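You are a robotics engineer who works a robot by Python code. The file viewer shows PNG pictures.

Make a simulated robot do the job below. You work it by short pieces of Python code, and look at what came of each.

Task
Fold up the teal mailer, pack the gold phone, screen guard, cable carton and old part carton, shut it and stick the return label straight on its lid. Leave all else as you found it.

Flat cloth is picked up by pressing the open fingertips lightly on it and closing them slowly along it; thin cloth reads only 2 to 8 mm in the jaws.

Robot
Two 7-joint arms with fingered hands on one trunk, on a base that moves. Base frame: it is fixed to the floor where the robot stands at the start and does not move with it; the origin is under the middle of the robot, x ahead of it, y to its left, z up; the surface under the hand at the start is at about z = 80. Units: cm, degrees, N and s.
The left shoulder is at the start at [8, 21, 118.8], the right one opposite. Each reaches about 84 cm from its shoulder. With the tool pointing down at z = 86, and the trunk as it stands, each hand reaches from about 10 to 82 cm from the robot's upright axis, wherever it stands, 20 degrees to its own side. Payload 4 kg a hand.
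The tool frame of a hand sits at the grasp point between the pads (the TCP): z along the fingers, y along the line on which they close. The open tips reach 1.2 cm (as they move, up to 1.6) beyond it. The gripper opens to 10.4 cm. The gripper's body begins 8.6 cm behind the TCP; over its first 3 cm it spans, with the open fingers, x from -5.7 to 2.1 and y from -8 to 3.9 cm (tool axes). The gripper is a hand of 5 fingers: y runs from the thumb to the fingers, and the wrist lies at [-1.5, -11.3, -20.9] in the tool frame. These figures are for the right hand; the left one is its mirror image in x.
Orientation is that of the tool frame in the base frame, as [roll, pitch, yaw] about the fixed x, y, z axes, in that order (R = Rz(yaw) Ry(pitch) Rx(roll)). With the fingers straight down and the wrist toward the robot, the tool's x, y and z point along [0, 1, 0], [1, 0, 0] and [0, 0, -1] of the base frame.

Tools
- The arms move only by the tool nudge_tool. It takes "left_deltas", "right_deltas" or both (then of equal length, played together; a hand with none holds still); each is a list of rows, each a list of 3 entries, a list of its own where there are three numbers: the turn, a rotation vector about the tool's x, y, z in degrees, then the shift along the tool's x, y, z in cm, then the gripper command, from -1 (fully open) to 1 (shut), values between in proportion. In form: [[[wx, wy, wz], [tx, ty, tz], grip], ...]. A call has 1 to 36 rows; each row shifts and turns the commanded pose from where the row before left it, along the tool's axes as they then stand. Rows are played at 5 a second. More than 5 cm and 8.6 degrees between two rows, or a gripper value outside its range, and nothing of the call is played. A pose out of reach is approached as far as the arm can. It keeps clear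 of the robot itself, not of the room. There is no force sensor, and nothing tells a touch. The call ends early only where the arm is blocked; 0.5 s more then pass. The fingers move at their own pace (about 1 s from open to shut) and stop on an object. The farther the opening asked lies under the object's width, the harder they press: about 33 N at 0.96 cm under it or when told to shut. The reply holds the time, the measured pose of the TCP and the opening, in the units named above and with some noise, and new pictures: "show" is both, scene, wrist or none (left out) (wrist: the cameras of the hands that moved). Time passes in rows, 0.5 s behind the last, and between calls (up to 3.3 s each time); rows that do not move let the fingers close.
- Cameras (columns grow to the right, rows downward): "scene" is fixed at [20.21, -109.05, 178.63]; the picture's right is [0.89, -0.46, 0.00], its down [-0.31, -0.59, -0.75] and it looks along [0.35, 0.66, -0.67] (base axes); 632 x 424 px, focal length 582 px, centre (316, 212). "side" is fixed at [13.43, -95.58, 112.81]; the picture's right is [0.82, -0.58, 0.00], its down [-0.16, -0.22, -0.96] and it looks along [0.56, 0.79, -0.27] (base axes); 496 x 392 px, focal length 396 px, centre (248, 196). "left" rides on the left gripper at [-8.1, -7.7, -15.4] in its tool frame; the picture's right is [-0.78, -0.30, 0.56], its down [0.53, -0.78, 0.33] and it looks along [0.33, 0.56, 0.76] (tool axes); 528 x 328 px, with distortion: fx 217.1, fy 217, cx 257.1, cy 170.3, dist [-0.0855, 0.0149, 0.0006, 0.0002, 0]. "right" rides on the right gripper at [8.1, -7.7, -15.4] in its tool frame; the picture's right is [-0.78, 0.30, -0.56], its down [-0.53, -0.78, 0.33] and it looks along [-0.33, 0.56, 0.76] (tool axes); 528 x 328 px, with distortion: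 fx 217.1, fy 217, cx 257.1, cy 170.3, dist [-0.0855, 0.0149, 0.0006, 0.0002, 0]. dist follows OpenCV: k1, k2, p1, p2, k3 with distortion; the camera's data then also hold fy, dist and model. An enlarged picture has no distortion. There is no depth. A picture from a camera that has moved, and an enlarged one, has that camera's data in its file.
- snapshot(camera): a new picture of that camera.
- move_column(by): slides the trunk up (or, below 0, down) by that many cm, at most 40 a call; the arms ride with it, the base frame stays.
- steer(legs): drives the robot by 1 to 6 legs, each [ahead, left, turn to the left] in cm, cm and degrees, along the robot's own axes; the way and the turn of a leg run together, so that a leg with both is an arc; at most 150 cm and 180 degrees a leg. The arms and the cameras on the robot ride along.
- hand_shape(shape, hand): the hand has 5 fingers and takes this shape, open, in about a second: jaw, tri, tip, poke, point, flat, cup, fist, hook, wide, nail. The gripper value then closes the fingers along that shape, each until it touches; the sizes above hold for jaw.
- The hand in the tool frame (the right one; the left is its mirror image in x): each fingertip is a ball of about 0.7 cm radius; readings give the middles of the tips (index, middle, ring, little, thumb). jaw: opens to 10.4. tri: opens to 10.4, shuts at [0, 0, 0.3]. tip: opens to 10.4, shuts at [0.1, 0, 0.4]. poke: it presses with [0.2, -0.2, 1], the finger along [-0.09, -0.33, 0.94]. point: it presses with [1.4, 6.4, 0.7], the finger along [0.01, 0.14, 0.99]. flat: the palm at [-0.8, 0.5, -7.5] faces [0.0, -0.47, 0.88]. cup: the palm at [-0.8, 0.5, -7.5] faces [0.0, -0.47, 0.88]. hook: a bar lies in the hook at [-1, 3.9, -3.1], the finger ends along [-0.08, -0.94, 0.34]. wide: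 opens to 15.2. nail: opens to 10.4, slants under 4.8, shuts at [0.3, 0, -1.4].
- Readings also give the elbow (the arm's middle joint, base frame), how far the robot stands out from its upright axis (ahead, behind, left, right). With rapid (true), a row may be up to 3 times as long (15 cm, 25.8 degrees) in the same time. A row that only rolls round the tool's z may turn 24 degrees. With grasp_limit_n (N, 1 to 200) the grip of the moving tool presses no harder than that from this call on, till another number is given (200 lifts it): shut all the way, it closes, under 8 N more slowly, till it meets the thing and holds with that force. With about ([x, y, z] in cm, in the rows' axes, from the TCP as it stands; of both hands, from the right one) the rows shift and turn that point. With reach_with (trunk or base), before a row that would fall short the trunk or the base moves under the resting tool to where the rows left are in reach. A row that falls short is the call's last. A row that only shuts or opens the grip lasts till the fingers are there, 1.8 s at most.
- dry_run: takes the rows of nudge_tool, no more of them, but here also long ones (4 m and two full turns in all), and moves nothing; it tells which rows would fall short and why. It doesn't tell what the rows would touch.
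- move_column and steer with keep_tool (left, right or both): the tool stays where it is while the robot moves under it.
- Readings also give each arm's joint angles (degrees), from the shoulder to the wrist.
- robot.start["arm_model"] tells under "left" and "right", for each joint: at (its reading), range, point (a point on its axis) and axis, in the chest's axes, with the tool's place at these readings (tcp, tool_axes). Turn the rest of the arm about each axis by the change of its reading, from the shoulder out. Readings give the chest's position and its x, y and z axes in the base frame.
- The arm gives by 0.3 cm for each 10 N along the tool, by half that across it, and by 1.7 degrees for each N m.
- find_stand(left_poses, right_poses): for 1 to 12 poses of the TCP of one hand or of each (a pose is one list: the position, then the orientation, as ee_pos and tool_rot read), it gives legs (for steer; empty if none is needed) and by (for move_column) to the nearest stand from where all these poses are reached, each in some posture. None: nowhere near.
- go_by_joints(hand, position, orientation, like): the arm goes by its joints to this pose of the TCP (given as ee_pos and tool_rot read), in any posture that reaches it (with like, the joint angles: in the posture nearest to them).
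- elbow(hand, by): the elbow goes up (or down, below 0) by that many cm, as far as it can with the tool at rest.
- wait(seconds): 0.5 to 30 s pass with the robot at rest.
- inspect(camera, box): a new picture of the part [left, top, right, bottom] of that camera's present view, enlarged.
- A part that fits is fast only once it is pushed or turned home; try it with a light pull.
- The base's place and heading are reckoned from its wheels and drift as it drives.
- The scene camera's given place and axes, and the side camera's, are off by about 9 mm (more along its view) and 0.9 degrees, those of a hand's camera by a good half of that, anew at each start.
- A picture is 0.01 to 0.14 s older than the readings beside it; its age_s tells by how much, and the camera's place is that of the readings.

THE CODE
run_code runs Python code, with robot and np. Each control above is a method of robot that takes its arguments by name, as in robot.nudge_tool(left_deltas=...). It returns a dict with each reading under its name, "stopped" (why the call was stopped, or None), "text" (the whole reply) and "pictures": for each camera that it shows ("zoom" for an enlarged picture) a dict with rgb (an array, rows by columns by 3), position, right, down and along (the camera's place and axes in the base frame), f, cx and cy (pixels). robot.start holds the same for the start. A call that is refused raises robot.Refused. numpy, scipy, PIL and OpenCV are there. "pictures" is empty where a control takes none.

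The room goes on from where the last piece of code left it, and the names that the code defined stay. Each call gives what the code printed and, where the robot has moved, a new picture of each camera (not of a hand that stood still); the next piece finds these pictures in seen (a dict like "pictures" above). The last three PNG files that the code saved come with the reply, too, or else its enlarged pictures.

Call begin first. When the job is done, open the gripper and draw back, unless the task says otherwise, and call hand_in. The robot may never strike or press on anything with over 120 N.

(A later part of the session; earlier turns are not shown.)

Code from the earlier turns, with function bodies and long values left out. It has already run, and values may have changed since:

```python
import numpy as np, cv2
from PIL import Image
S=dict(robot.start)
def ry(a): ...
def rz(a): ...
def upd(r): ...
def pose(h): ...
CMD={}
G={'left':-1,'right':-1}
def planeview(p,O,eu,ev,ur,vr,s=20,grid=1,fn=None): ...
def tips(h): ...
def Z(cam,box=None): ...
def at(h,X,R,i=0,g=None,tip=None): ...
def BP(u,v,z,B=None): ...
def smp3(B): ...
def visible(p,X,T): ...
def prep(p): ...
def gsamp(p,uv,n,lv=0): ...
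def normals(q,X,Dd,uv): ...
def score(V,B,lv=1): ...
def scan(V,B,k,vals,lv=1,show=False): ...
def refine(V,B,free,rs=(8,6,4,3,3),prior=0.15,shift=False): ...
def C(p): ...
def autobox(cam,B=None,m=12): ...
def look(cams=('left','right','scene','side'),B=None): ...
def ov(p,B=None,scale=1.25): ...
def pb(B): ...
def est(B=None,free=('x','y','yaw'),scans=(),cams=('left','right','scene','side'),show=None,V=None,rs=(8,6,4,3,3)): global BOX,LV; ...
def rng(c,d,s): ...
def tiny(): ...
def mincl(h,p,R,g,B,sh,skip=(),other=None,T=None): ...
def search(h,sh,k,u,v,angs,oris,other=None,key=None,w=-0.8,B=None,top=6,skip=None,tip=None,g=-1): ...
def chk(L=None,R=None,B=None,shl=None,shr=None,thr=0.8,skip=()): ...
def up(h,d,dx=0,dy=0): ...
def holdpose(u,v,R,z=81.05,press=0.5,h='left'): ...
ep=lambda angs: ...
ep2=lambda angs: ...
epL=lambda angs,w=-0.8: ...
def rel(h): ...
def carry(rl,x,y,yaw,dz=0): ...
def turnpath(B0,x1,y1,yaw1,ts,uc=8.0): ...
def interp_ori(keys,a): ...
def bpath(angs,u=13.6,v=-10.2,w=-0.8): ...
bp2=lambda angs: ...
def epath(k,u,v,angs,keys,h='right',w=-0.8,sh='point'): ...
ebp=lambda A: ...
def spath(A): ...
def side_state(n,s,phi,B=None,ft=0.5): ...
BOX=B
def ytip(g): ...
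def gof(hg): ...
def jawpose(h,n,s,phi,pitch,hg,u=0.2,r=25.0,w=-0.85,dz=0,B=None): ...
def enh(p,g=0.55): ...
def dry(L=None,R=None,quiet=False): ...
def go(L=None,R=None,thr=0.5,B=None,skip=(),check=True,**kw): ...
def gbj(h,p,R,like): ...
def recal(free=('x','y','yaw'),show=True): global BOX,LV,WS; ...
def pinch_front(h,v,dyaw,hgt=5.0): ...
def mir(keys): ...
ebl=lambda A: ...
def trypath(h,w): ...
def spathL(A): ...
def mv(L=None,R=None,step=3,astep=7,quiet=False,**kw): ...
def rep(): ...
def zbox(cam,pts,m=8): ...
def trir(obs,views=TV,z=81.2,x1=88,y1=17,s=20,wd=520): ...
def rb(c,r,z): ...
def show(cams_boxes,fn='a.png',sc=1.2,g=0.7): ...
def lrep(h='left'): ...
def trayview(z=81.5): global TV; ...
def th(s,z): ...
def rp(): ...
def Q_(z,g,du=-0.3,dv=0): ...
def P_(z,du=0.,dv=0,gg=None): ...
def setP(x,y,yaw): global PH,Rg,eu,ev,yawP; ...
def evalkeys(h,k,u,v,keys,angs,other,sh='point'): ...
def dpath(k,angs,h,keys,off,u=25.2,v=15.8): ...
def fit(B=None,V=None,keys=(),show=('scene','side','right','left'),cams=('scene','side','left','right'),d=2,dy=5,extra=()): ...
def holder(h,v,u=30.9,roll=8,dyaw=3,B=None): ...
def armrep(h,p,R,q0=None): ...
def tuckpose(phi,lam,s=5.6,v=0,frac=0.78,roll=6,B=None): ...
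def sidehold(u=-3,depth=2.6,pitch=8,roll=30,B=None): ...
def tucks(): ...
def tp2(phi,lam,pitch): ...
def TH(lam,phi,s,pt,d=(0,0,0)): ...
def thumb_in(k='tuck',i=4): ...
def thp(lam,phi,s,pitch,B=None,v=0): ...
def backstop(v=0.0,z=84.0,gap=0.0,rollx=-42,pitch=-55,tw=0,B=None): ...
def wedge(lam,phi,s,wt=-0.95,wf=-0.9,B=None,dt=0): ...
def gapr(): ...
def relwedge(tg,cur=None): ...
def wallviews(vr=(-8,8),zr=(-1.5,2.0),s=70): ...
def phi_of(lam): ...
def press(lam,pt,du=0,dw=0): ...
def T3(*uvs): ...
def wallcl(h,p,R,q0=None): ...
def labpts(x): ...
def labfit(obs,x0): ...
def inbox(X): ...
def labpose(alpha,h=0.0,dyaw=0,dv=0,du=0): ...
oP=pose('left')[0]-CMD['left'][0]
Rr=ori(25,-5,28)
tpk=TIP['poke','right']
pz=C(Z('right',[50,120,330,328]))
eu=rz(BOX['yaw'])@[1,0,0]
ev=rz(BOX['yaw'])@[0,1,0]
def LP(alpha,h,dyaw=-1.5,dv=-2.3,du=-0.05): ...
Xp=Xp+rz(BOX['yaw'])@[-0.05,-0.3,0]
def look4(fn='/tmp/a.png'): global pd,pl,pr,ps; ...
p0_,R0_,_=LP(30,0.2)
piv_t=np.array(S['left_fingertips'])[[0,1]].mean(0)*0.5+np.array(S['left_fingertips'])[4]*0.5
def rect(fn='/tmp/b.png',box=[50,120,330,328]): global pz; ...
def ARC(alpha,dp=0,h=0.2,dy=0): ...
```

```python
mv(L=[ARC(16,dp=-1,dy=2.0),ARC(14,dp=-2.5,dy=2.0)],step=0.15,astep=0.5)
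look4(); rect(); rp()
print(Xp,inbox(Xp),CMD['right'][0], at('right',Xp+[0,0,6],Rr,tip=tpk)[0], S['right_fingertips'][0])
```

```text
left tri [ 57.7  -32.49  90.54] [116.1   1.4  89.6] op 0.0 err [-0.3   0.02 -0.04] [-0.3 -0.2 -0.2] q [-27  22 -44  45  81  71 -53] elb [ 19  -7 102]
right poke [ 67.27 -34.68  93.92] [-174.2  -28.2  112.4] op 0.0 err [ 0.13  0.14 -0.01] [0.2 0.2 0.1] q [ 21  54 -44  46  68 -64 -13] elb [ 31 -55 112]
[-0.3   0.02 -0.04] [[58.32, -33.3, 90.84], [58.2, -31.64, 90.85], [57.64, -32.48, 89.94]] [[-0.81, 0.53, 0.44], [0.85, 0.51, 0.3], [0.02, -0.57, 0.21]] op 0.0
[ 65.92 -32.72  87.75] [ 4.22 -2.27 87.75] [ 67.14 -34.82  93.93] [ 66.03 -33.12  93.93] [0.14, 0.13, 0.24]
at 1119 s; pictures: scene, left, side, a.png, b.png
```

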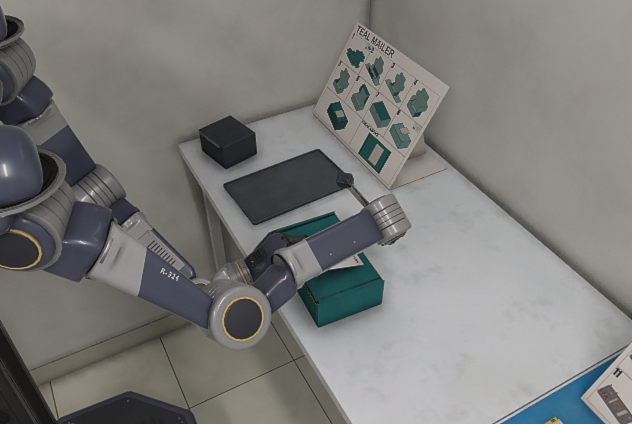

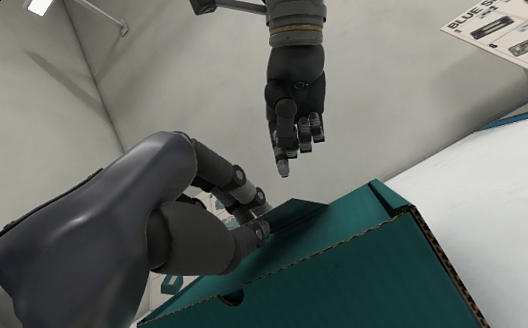

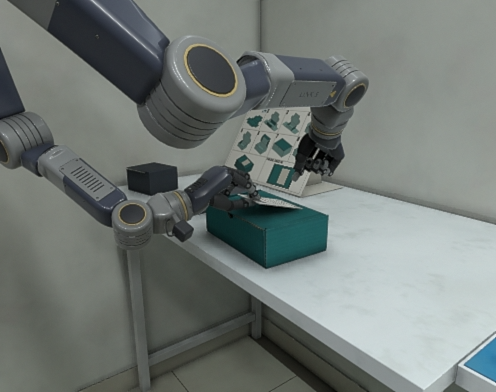

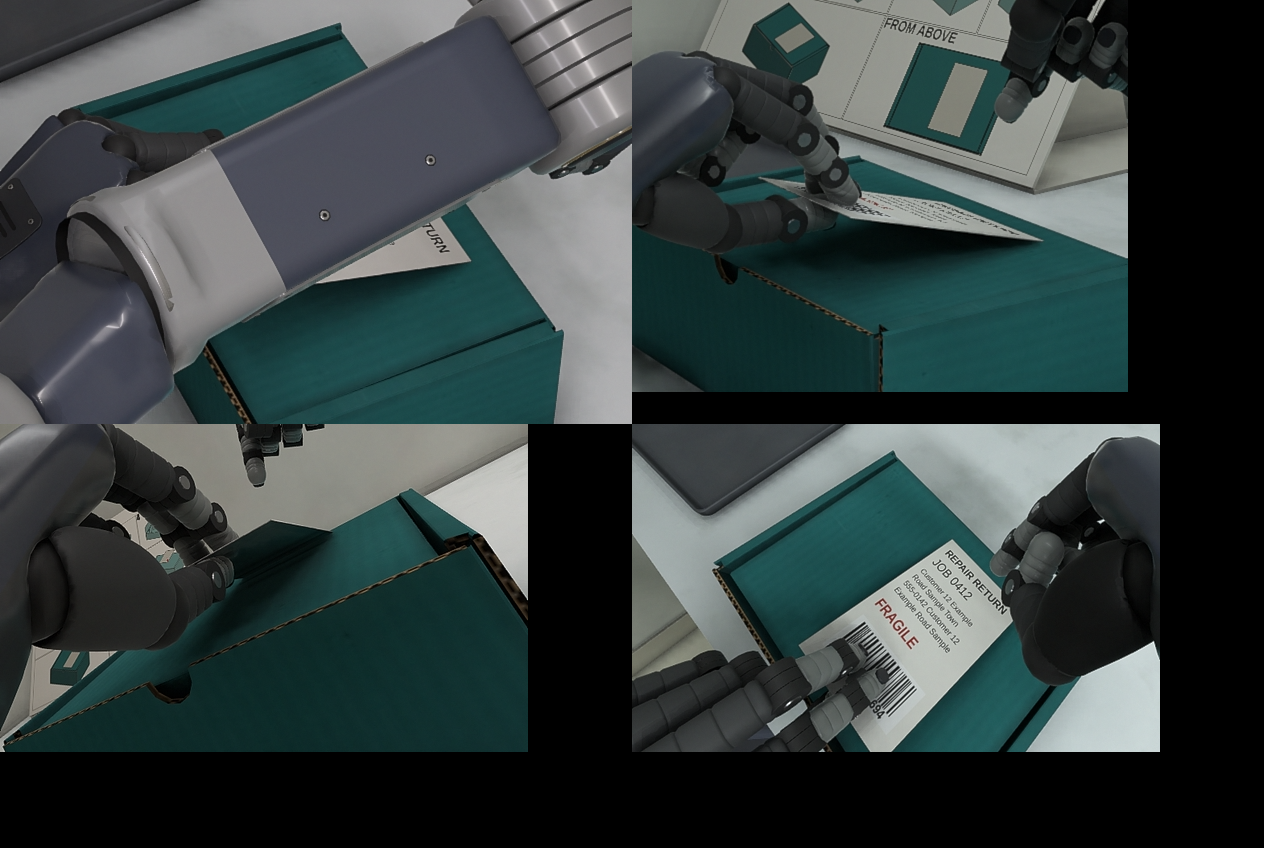

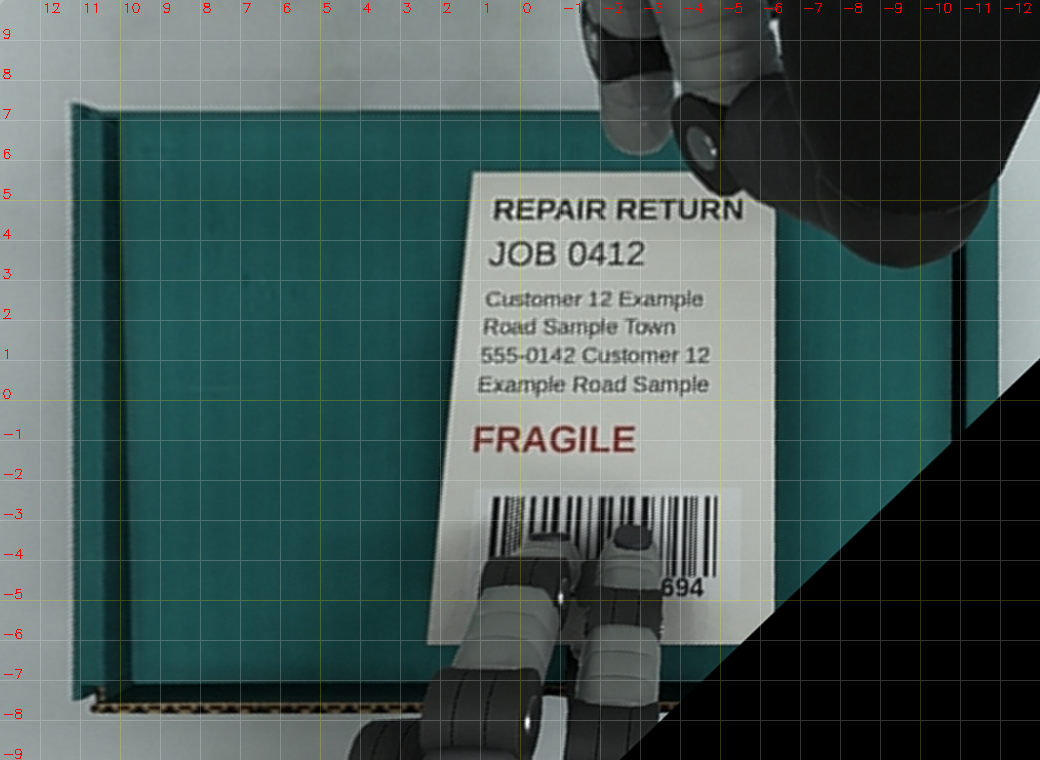

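```python
oR=np.array([0.13,0.14,0.0])
tpk2=np.array([0.14,0.13,0.24])
def RP(X,dz): return at('right',np.array(X)+[0,0,dz]-oR,Rr,tip=tpk2)
go(R=[RP(Xp,4.0),RP(Xp,1.95)],step=1.0,thr=0.8)
def rr(): print('err',(pose('right')[0]-CMD['right'][0]).round(2),'tip',tips('right')[0].round(2),S['right_fingertips'][0])
rr(); look4()
```

```text
right clear
left tri [ 57.71 -32.47  90.52] [116.1   1.4  89.6] op 0.01 err [-0.29  0.04 -0.06] [-0.3 -0.2 -0.2] q [-27  22 -44  44  81  71 -52] elb [ 19  -7 103]
right poke [ 65.81 -32.88  89.88] [-174.   -28.1  112.3] op 0.0 err [0.03 0.24 0.02] [0.1 0.4 0.1] q [ 20  50 -46  45  68 -59 -14] elb [ 30 -54 110]
err [0.03 0.24 0.02] tip [ 65.81 -32.62  89.72] [0.14, 0.13, 0.24]
at 1120 s; pictures: scene, right, side, a.png
```

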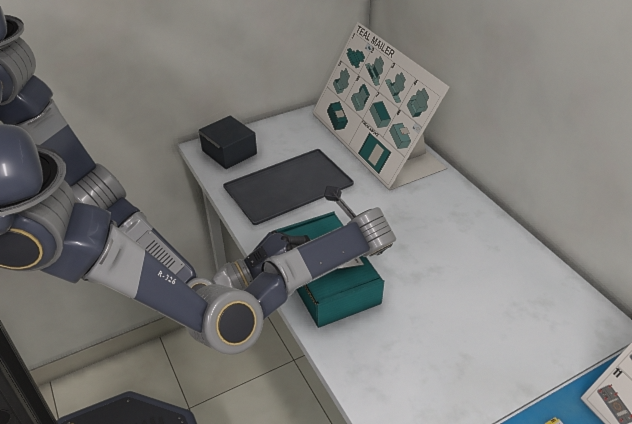

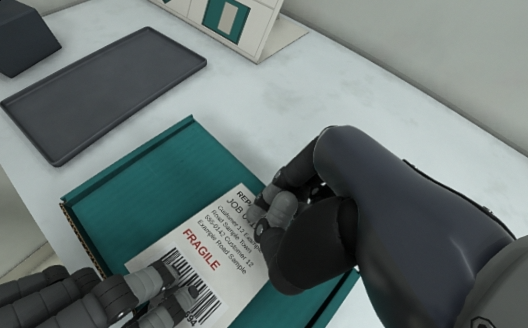

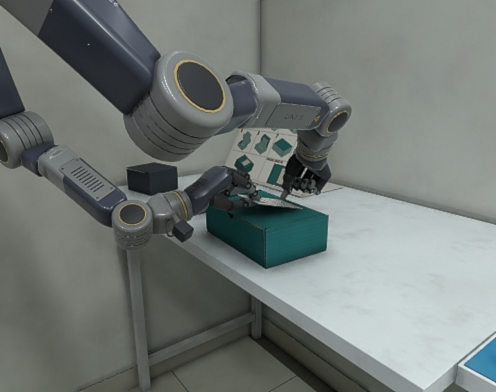

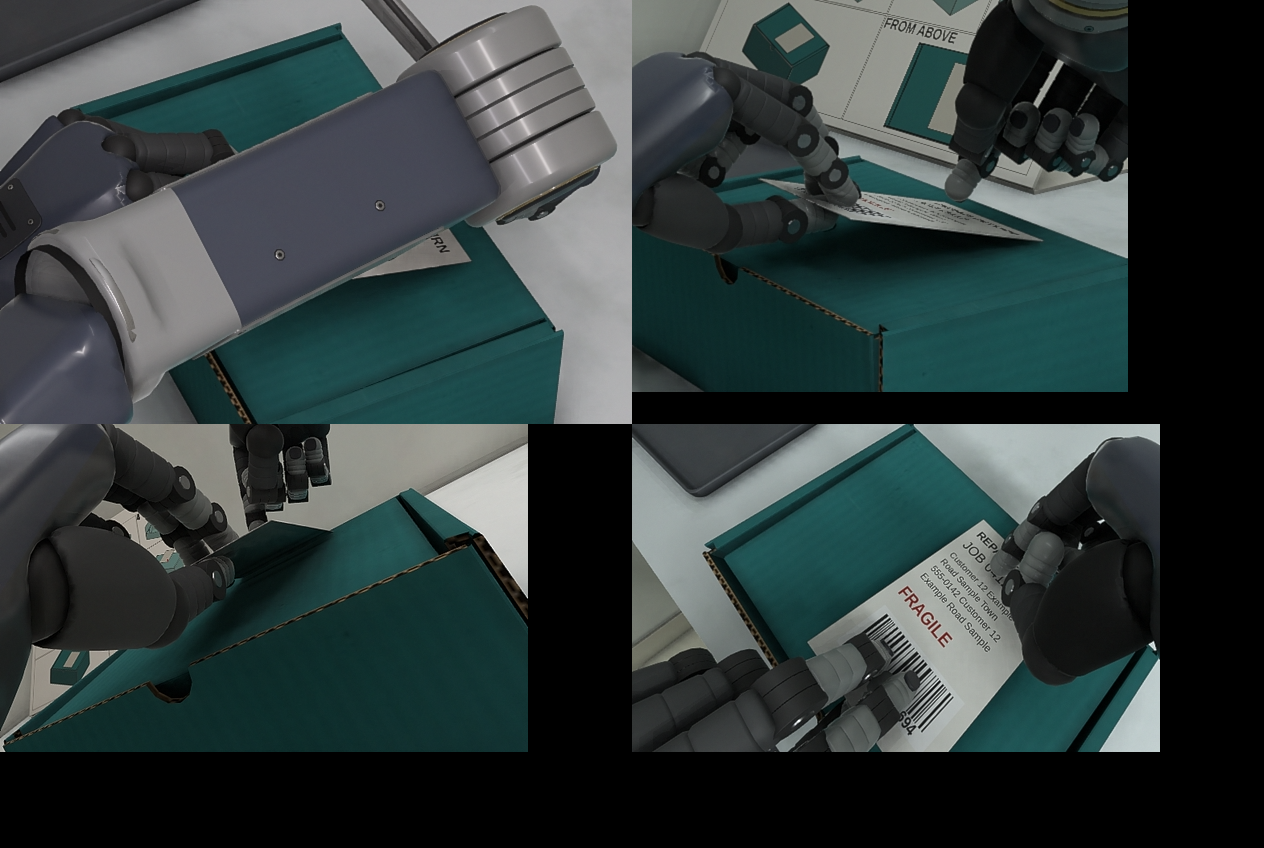

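```python
for dz in (1.5,1.3,1.15,1.0,0.85):
    mv(R=[RP(Xp,dz)],step=0.3,quiet=True); print(dz,end=' '); rr()
    e=(pose('right')[0]-CMD['right'][0])[2]
    if e>0.17: break
rp(); look4()
```

```text
1.5 err [ 0.06  0.12 -0.16] tip [ 65.84 -32.74  89.09] [0.14, 0.13, 0.24]
1.3 err [0.18 0.08 0.01] tip [ 65.96 -32.78  89.06] [0.14, 0.13, 0.24]
1.15 err [0.19 0.05 0.14] tip [ 65.98 -32.81  89.04] [0.14, 0.13, 0.24]
1.0 err [0.28 0.15 0.33] tip [ 65.85 -32.69  89.21] [0.28, -0.07, 0.19]
[-0.34  0.03 -0.07] [[58.22, -33.28, 90.73], [58.16, -31.63, 90.82], [57.6, -32.47, 89.91]] [[-0.8, 0.43, 0.42], [0.85, 0.51, 0.3], [0.02, -0.57, 0.21]] op 0.01
at 1123 s; pictures: scene, right, side, a.png
```

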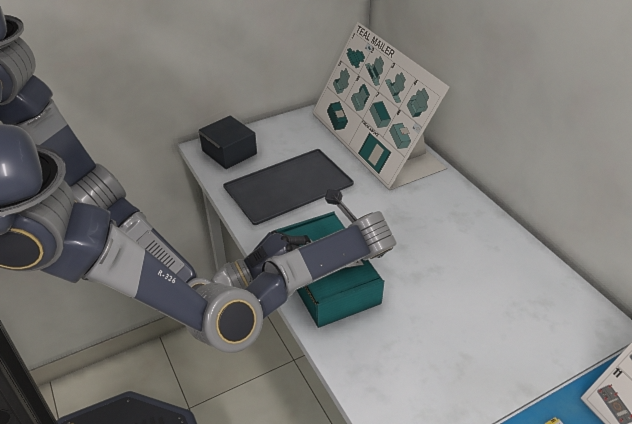

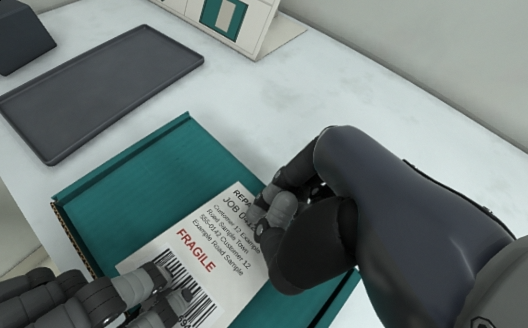

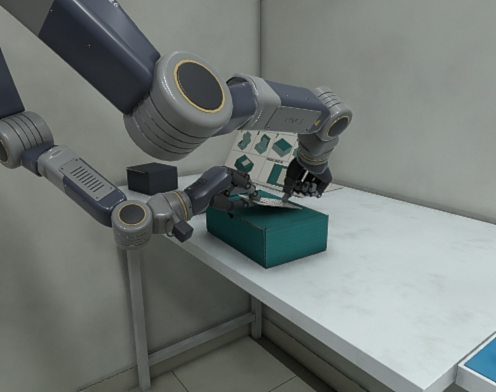

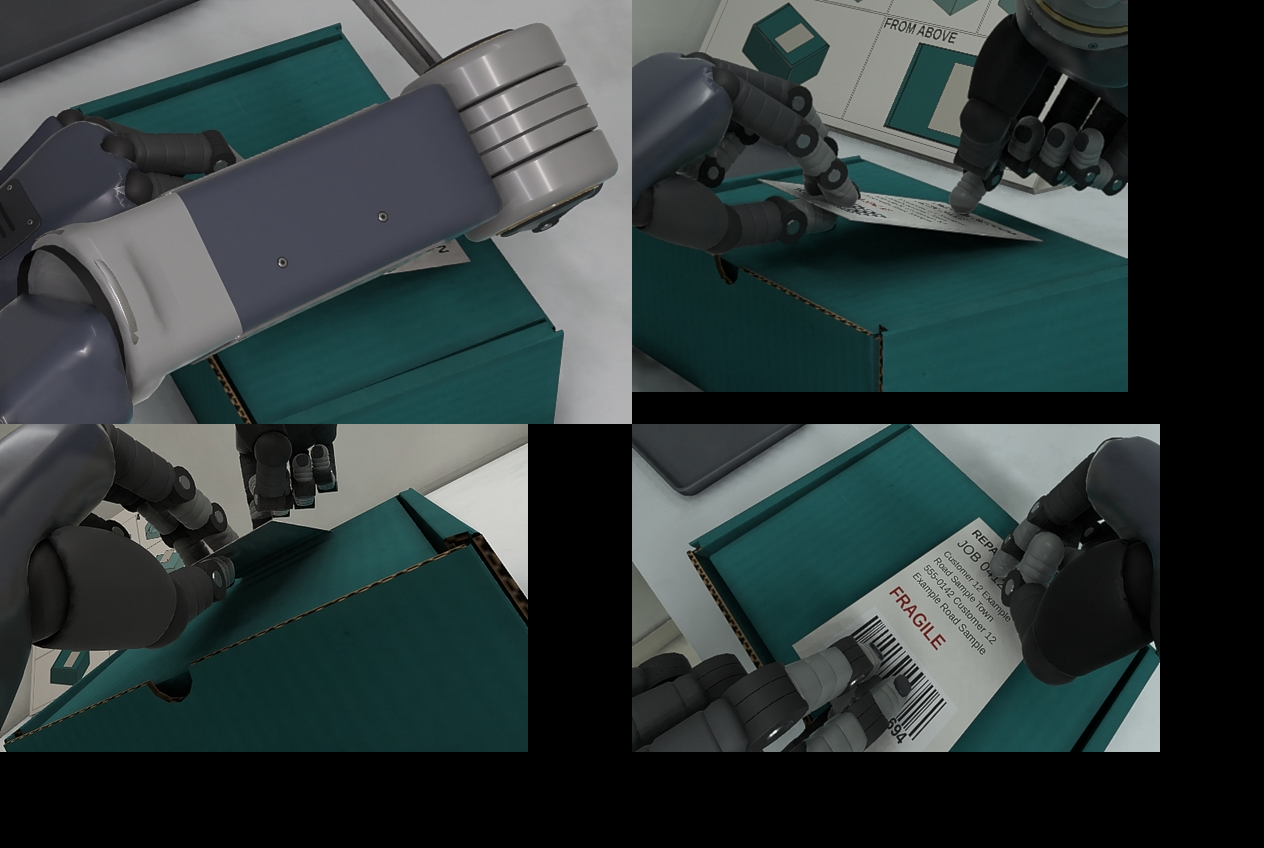

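```python
gL=gof(1.15); print(gL)
p,R=CMD['left']
mv(L=[(p+[0,0,0.1],R,gL)],step=0.3,quiet=True)
robot.wait(seconds=0.5); upd(robot.wait(seconds=0.5))
rp(); rr(); look4(); rect(box=[40,100,330,328])
```

```text
0.8346153846153846
[-0.15 -0.2  -0.17] [[58.6, -33.41, 91.2], [58.52, -31.75, 91.21], [57.61, -32.65, 89.5]] [[-0.71, 0.94, 0.38], [0.95, 0.94, 0.28], [0.08, -1.01, 0.23]] op 0.77
err [ 0.11  0.21 -0.01] tip [ 65.31 -32.88  89.13] [0.32, -0.53, -0.03]
at 1126 s; pictures: scene, right, left, side, a.png, b.png
```

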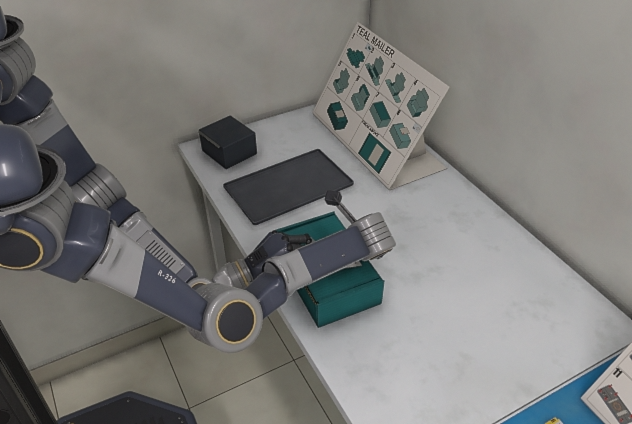

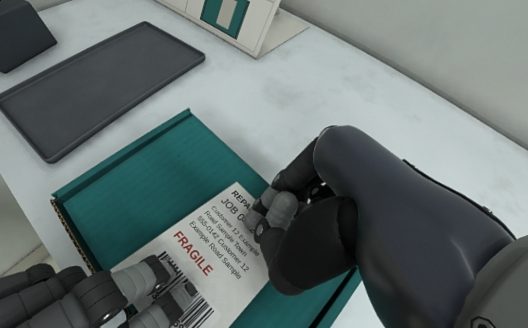

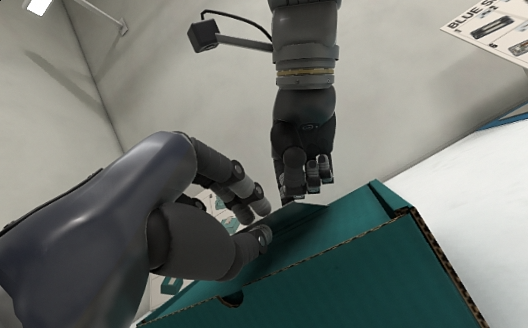

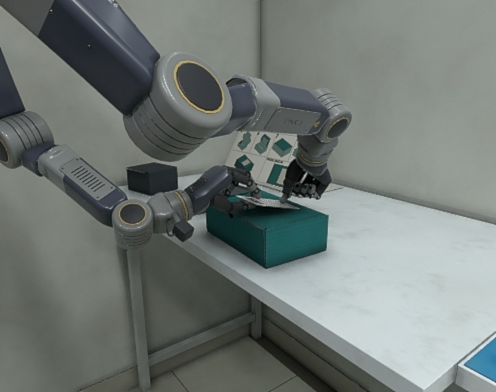

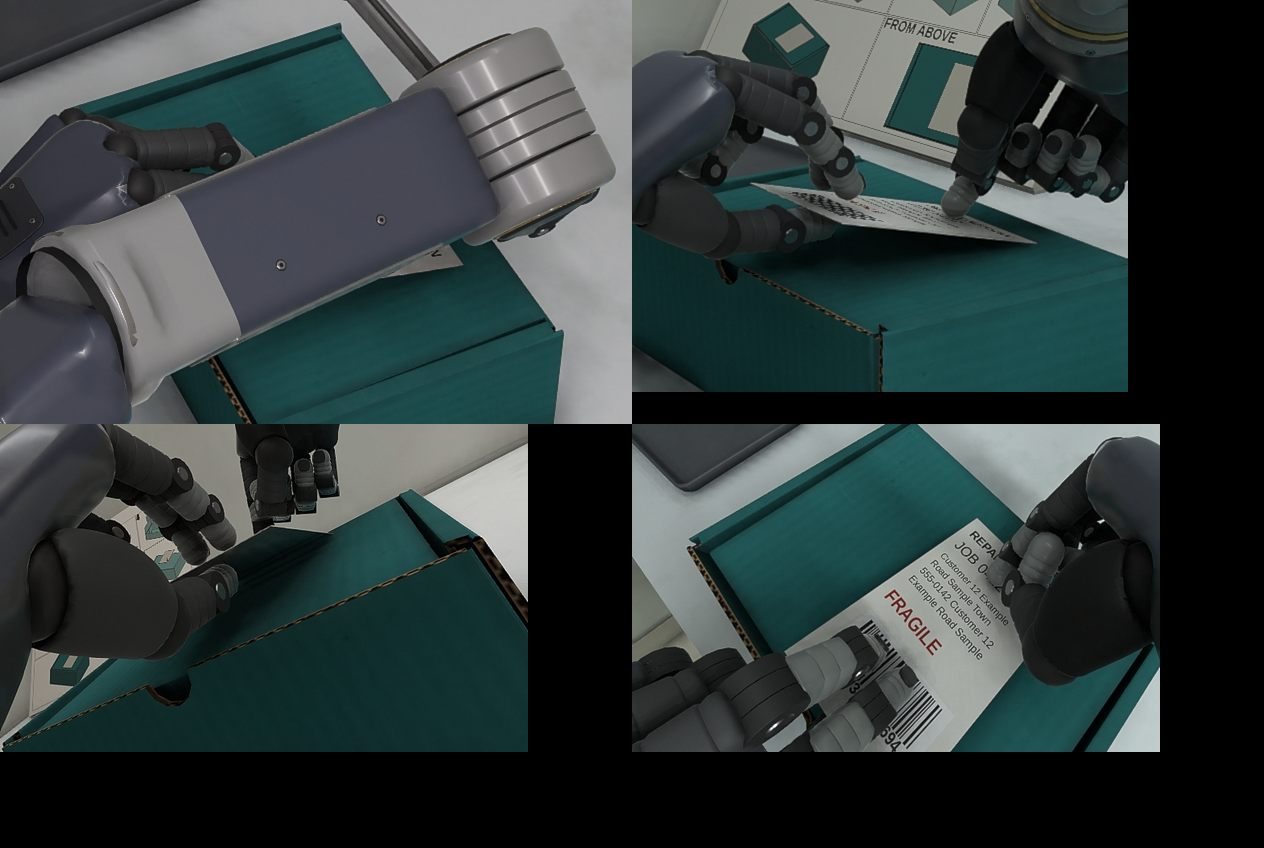

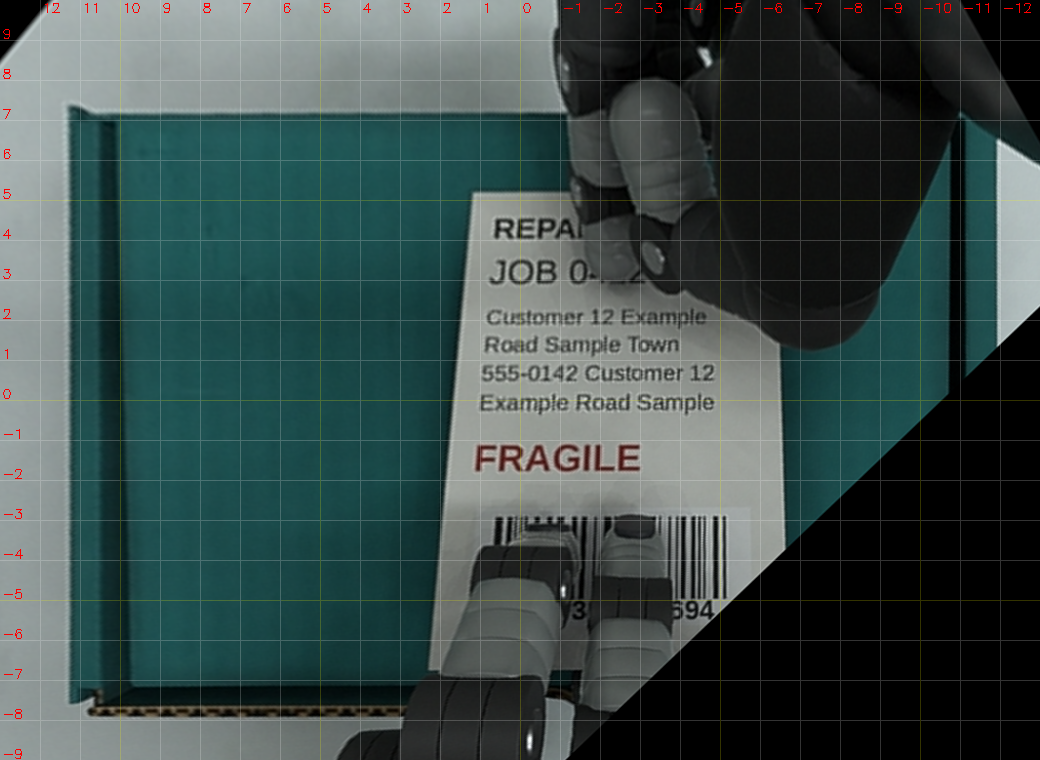

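```python
d=eu*0.5+ev*0.1
mv(L=[(CMD['left'][0]+eu*0.4,CMD['left'][1],gL)],R=[(CMD['right'][0]+d,CMD['right'][1],None)],step=0.12,quiet=True)
rp(); rr(); look4(); rect(box=[40,100,330,328])
```

```text
[-0.38 -0.07 -0.08] [[58.88, -33.38, 91.39], [58.88, -31.71, 91.32], [57.81, -32.63, 89.38]] [[-0.8, 1.07, 0.44], [0.87, 1.04, 0.44], [-0.01, -1.19, 0.35]] op 0.85
err [ 0.03  0.13 -0.01] tip [ 66.19 -32.49  88.77] [0.31, 0.08, 0.31]
at 1128 s; pictures: scene, right, left, side, a.png, b.png
```

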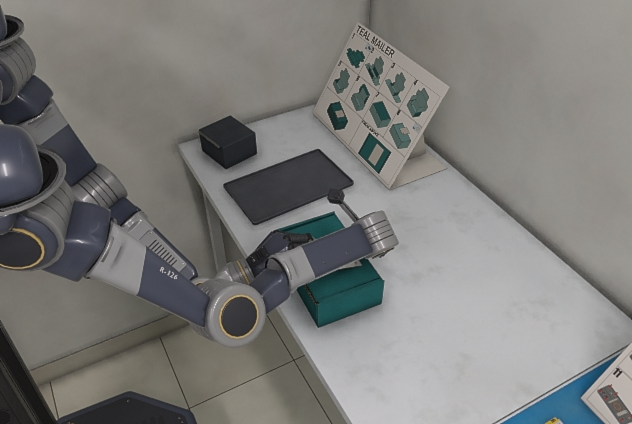

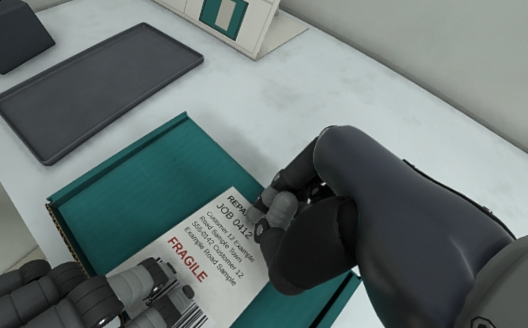

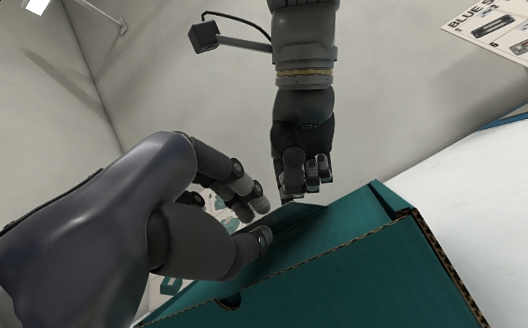

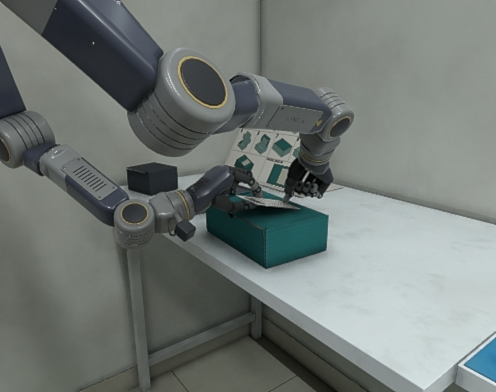

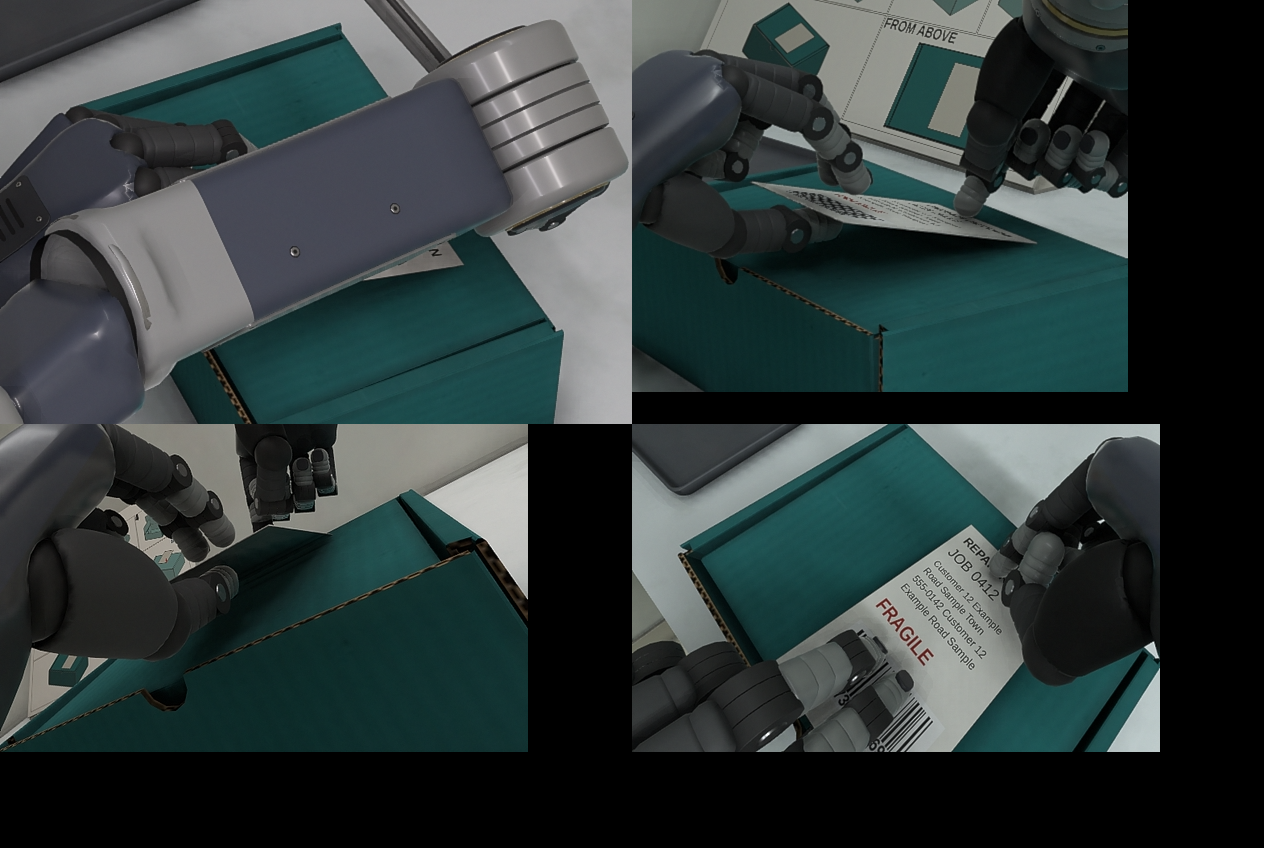

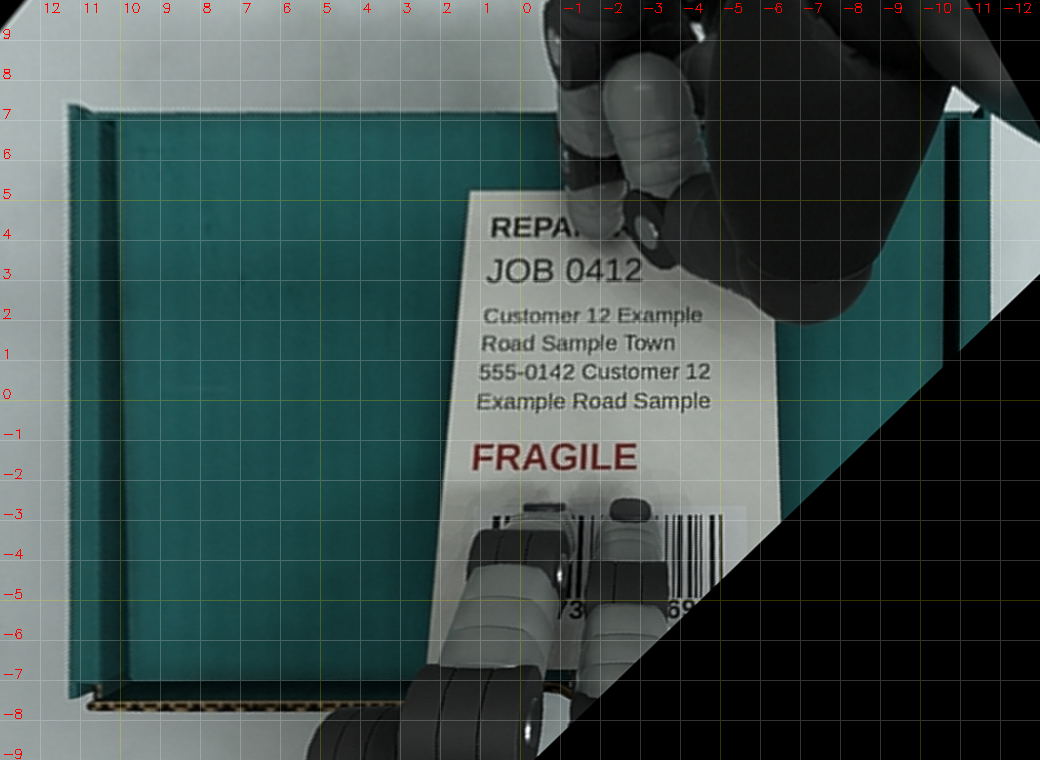

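```python
mv(R=[(CMD['right'][0]+[0,0,-0.25],CMD['right'][1],None)],step=0.12,quiet=True); rr()
mv(L=[(CMD['left'][0]-eu*0.9,CMD['left'][1],gL)],step=0.15,quiet=True)
rp(); rr(); look4(); rect(box=[40,100,330,328])
```

```text
err [0.23 0.1  0.18] tip [ 66.25 -32.62  88.69] [0.27, -0.09, 0.32]
[-0.32 -0.17 -0.2 ] [[58.01, -33.57, 91.43], [58.04, -31.78, 91.2], [56.97, -32.7, 89.26]] [[-0.93, 1.2, 0.34], [0.87, 1.04, 0.44], [-0.01, -1.19, 0.35]] op 0.9
err [0.23 0.11 0.19] tip [ 66.29 -32.6   88.74] [0.28, -0.05, 0.28]
at 1131 s; pictures: scene, left, side, a.png, b.png
```

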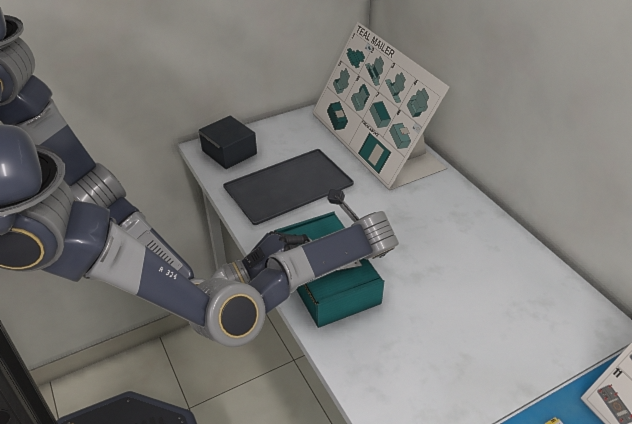

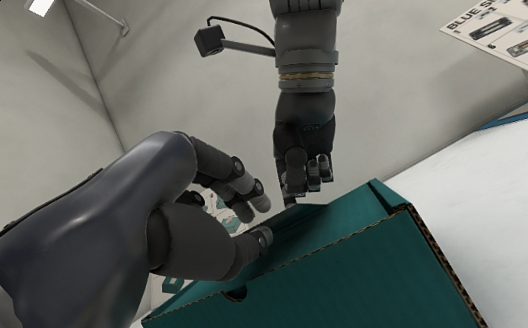

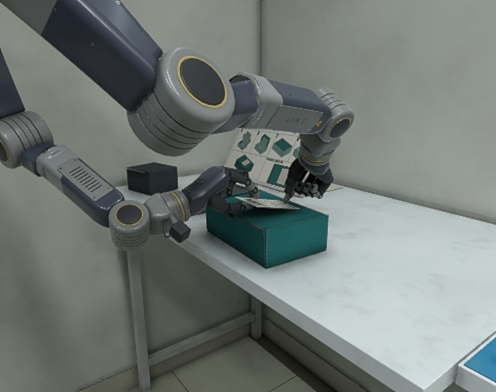

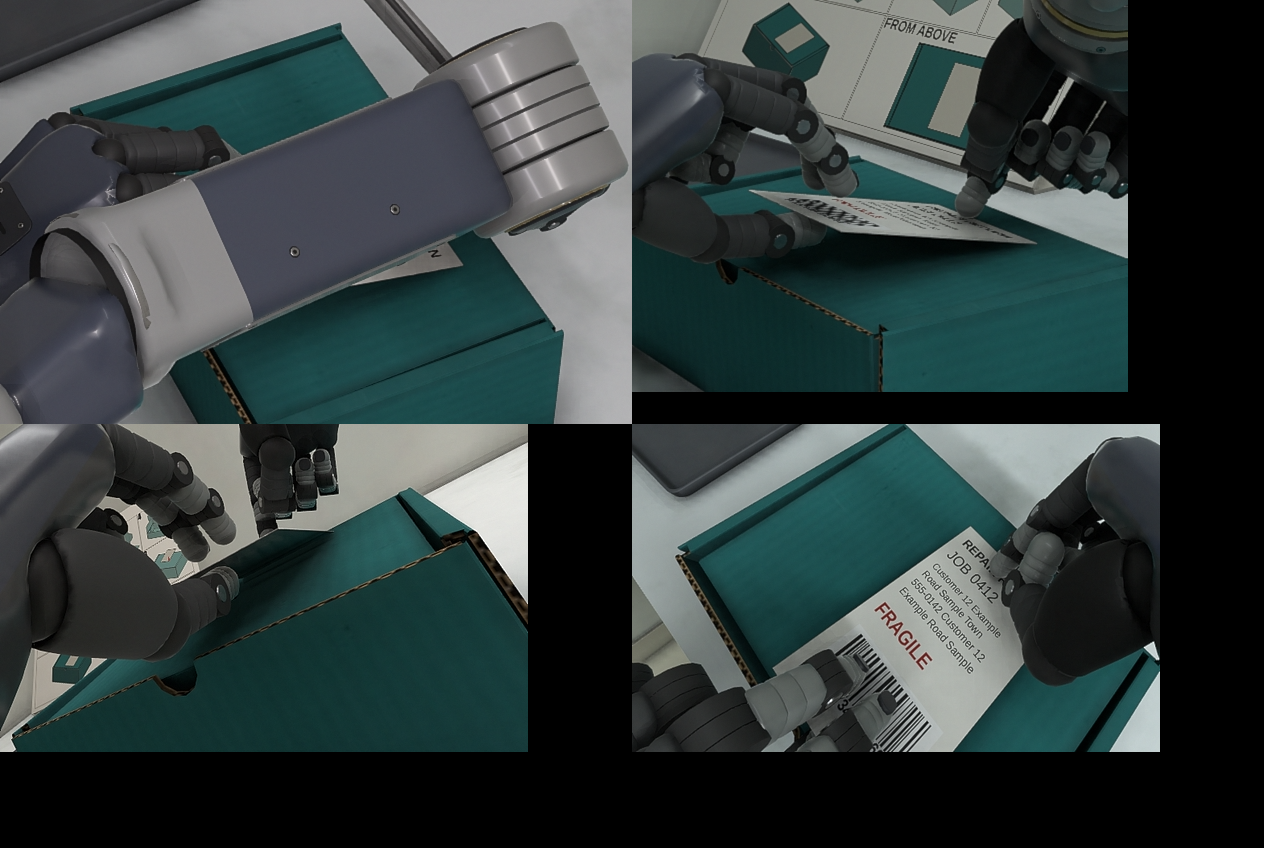

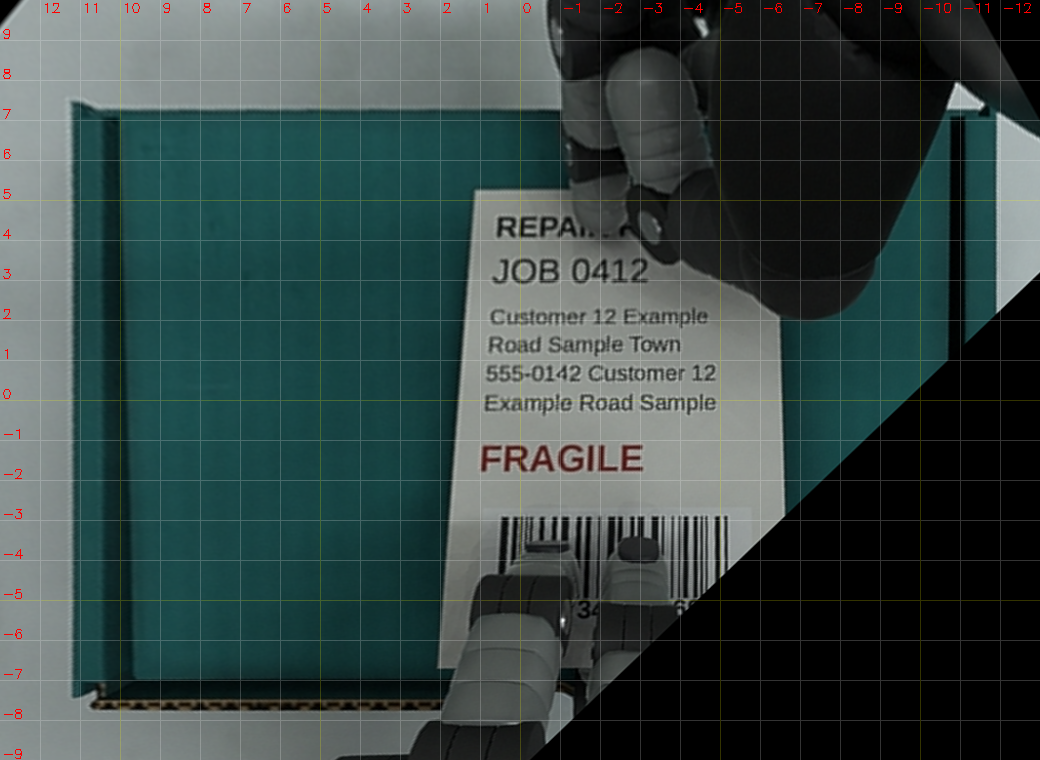

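```python
mv(L=[(CMD['left'][0]-eu*1.2,CMD['left'][1],gL)],step=0.15,quiet=True); rp(); rr()
mv(L=[(CMD['left'][0]-eu*1.3,CMD['left'][1],gL)],step=0.15,quiet=True)
rp(); rr(); look4(); rect(box=[40,100,330,328])
```

```text
[-0.16 -0.13 -0.18] [[56.97, -33.5, 91.45], [57.0, -31.71, 91.22], [55.78, -32.69, 89.18]] [[-0.93, 1.2, 0.34], [0.87, 1.04, 0.44], [-0.07, -1.35, 0.26]] op 0.88
err [0.1  0.1  0.26] tip [ 66.16 -32.61  88.81] [0.28, -0.05, 0.28]
[-0.21 -0.19 -0.04] [[55.61, -33.54, 91.59], [55.65, -31.74, 91.36], [54.55, -32.7, 89.42]] [[-0.93, 1.2, 0.34], [0.87, 1.04, 0.44], [-0.05, -1.2, 0.32]] op 0.88
err [0.33 0.09 0.18] tip [ 66.54 -32.62  88.66] [0.2, 0.09, 0.3]
at 1135 s; pictures: scene, left, side, a.png, b.png
```

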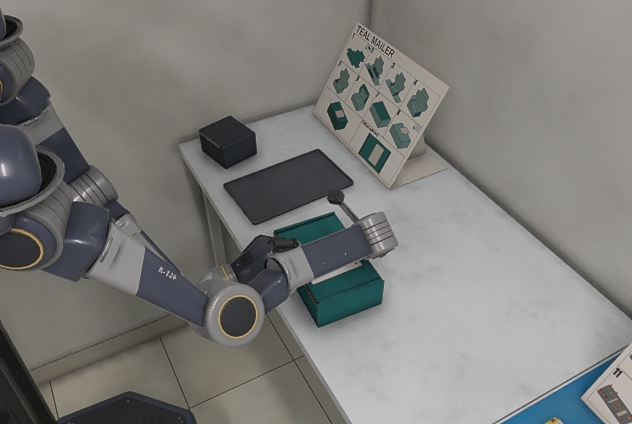

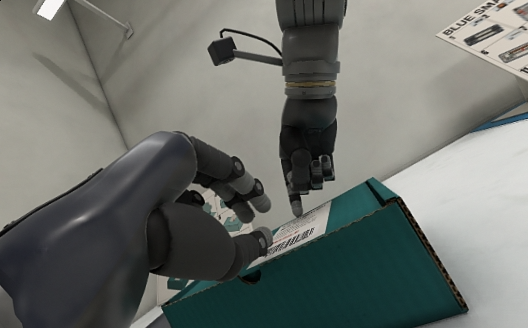

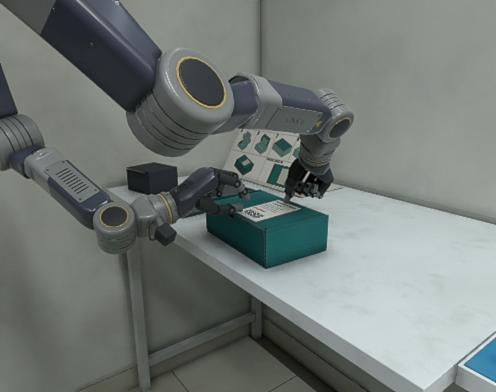

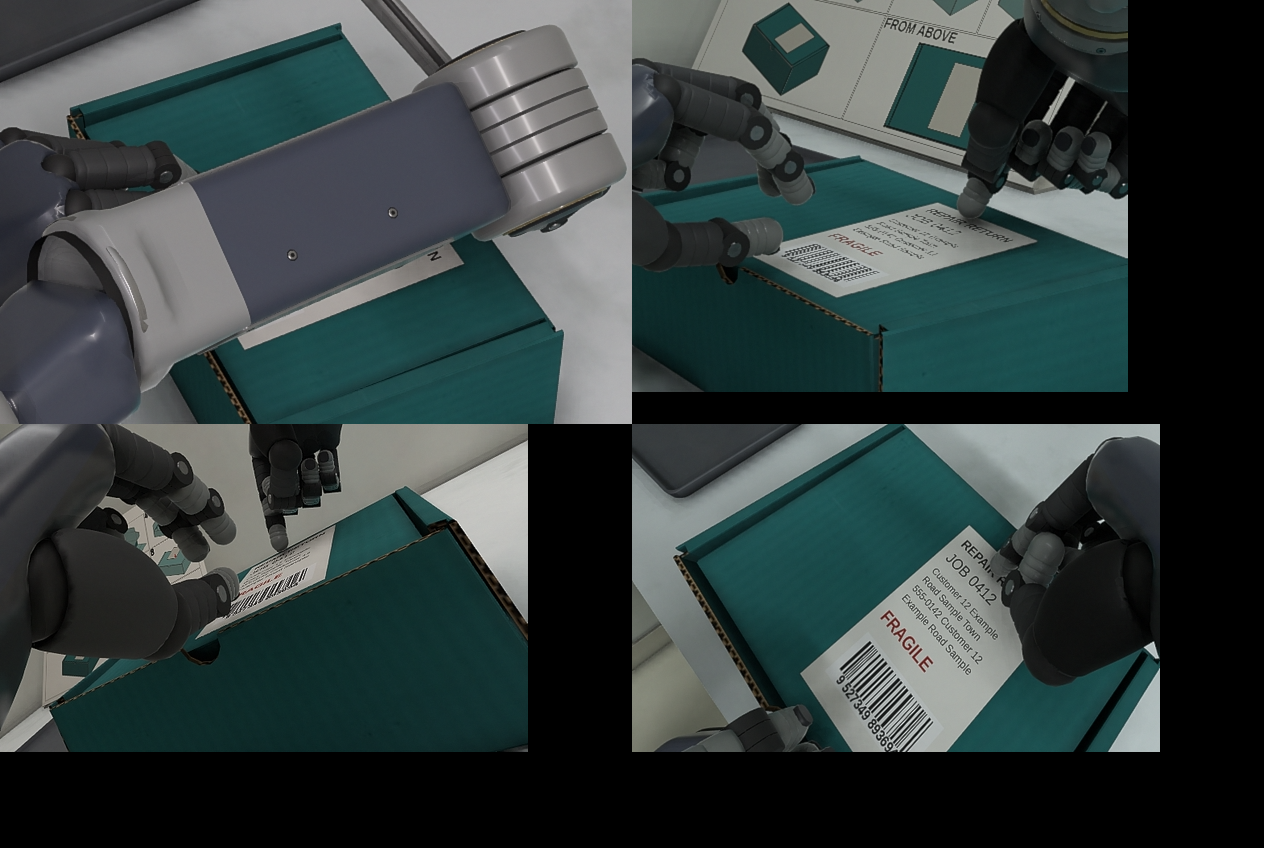

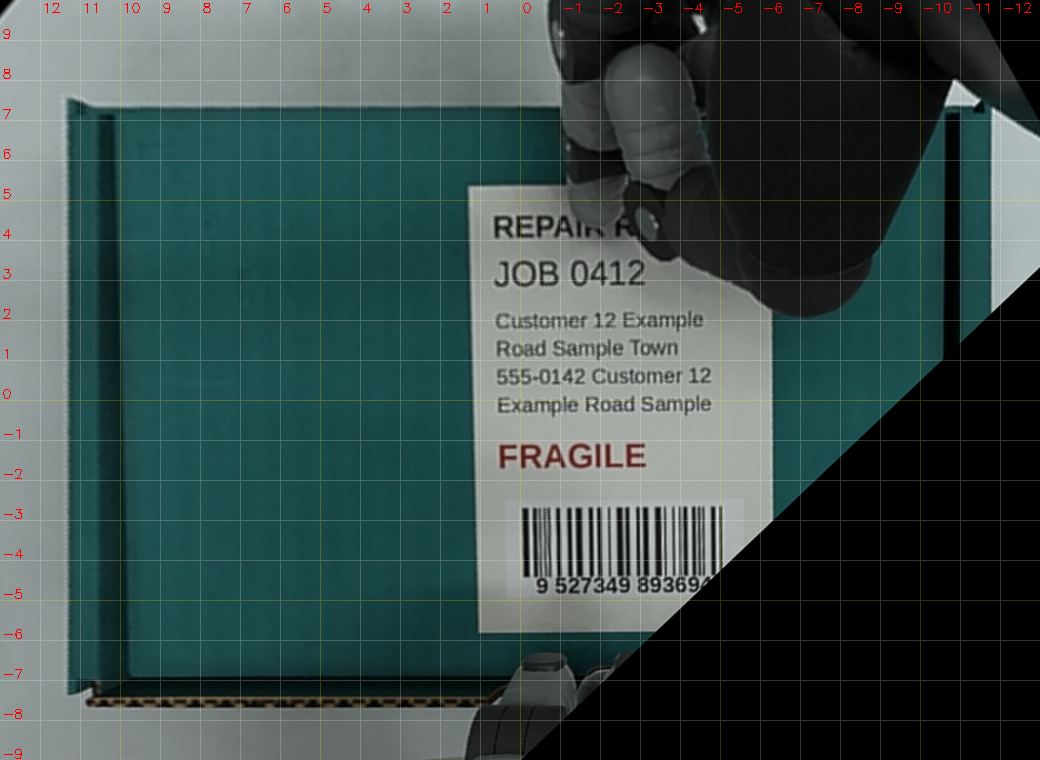

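```python
p,R=CMD['left']
go(L=[(p+[-0.5,0,3],R,gL),(p+[0,8,9],R,gL),(p+[0,18,12],R,gL)],step=1.5,thr=0.4)
rr()
print({k:v for k,v in S.items() if 'limit' in k or 'grip' in k}); print(G)
```

```text
left clear
left tri [ 54.78 -14.5  102.71] [116.2   1.2  89.5] op 0.88 err [-0.22 -0.07  0.03] [-0.1 -0.1 -0.3] q [  1 -14 -20  99  44  25 -49] elb [  1  -3 102]
right poke [ 66.61 -32.92  88.99] [-174.5  -28.1  112.3] op 0.0 err [0.33 0.11 0.33] [ 0.3 -0.  -0.1] q [ 18  51 -45  40  70 -58 -17] elb [ 31 -54 111]
err [0.33 0.11 0.33] tip [ 66.54 -32.6   88.81] [0.2, 0.09, 0.3]
{}
{'left': 0.8346153846153846, 'right': -1.0}
at 1139 s; pictures: scene, left, side
```

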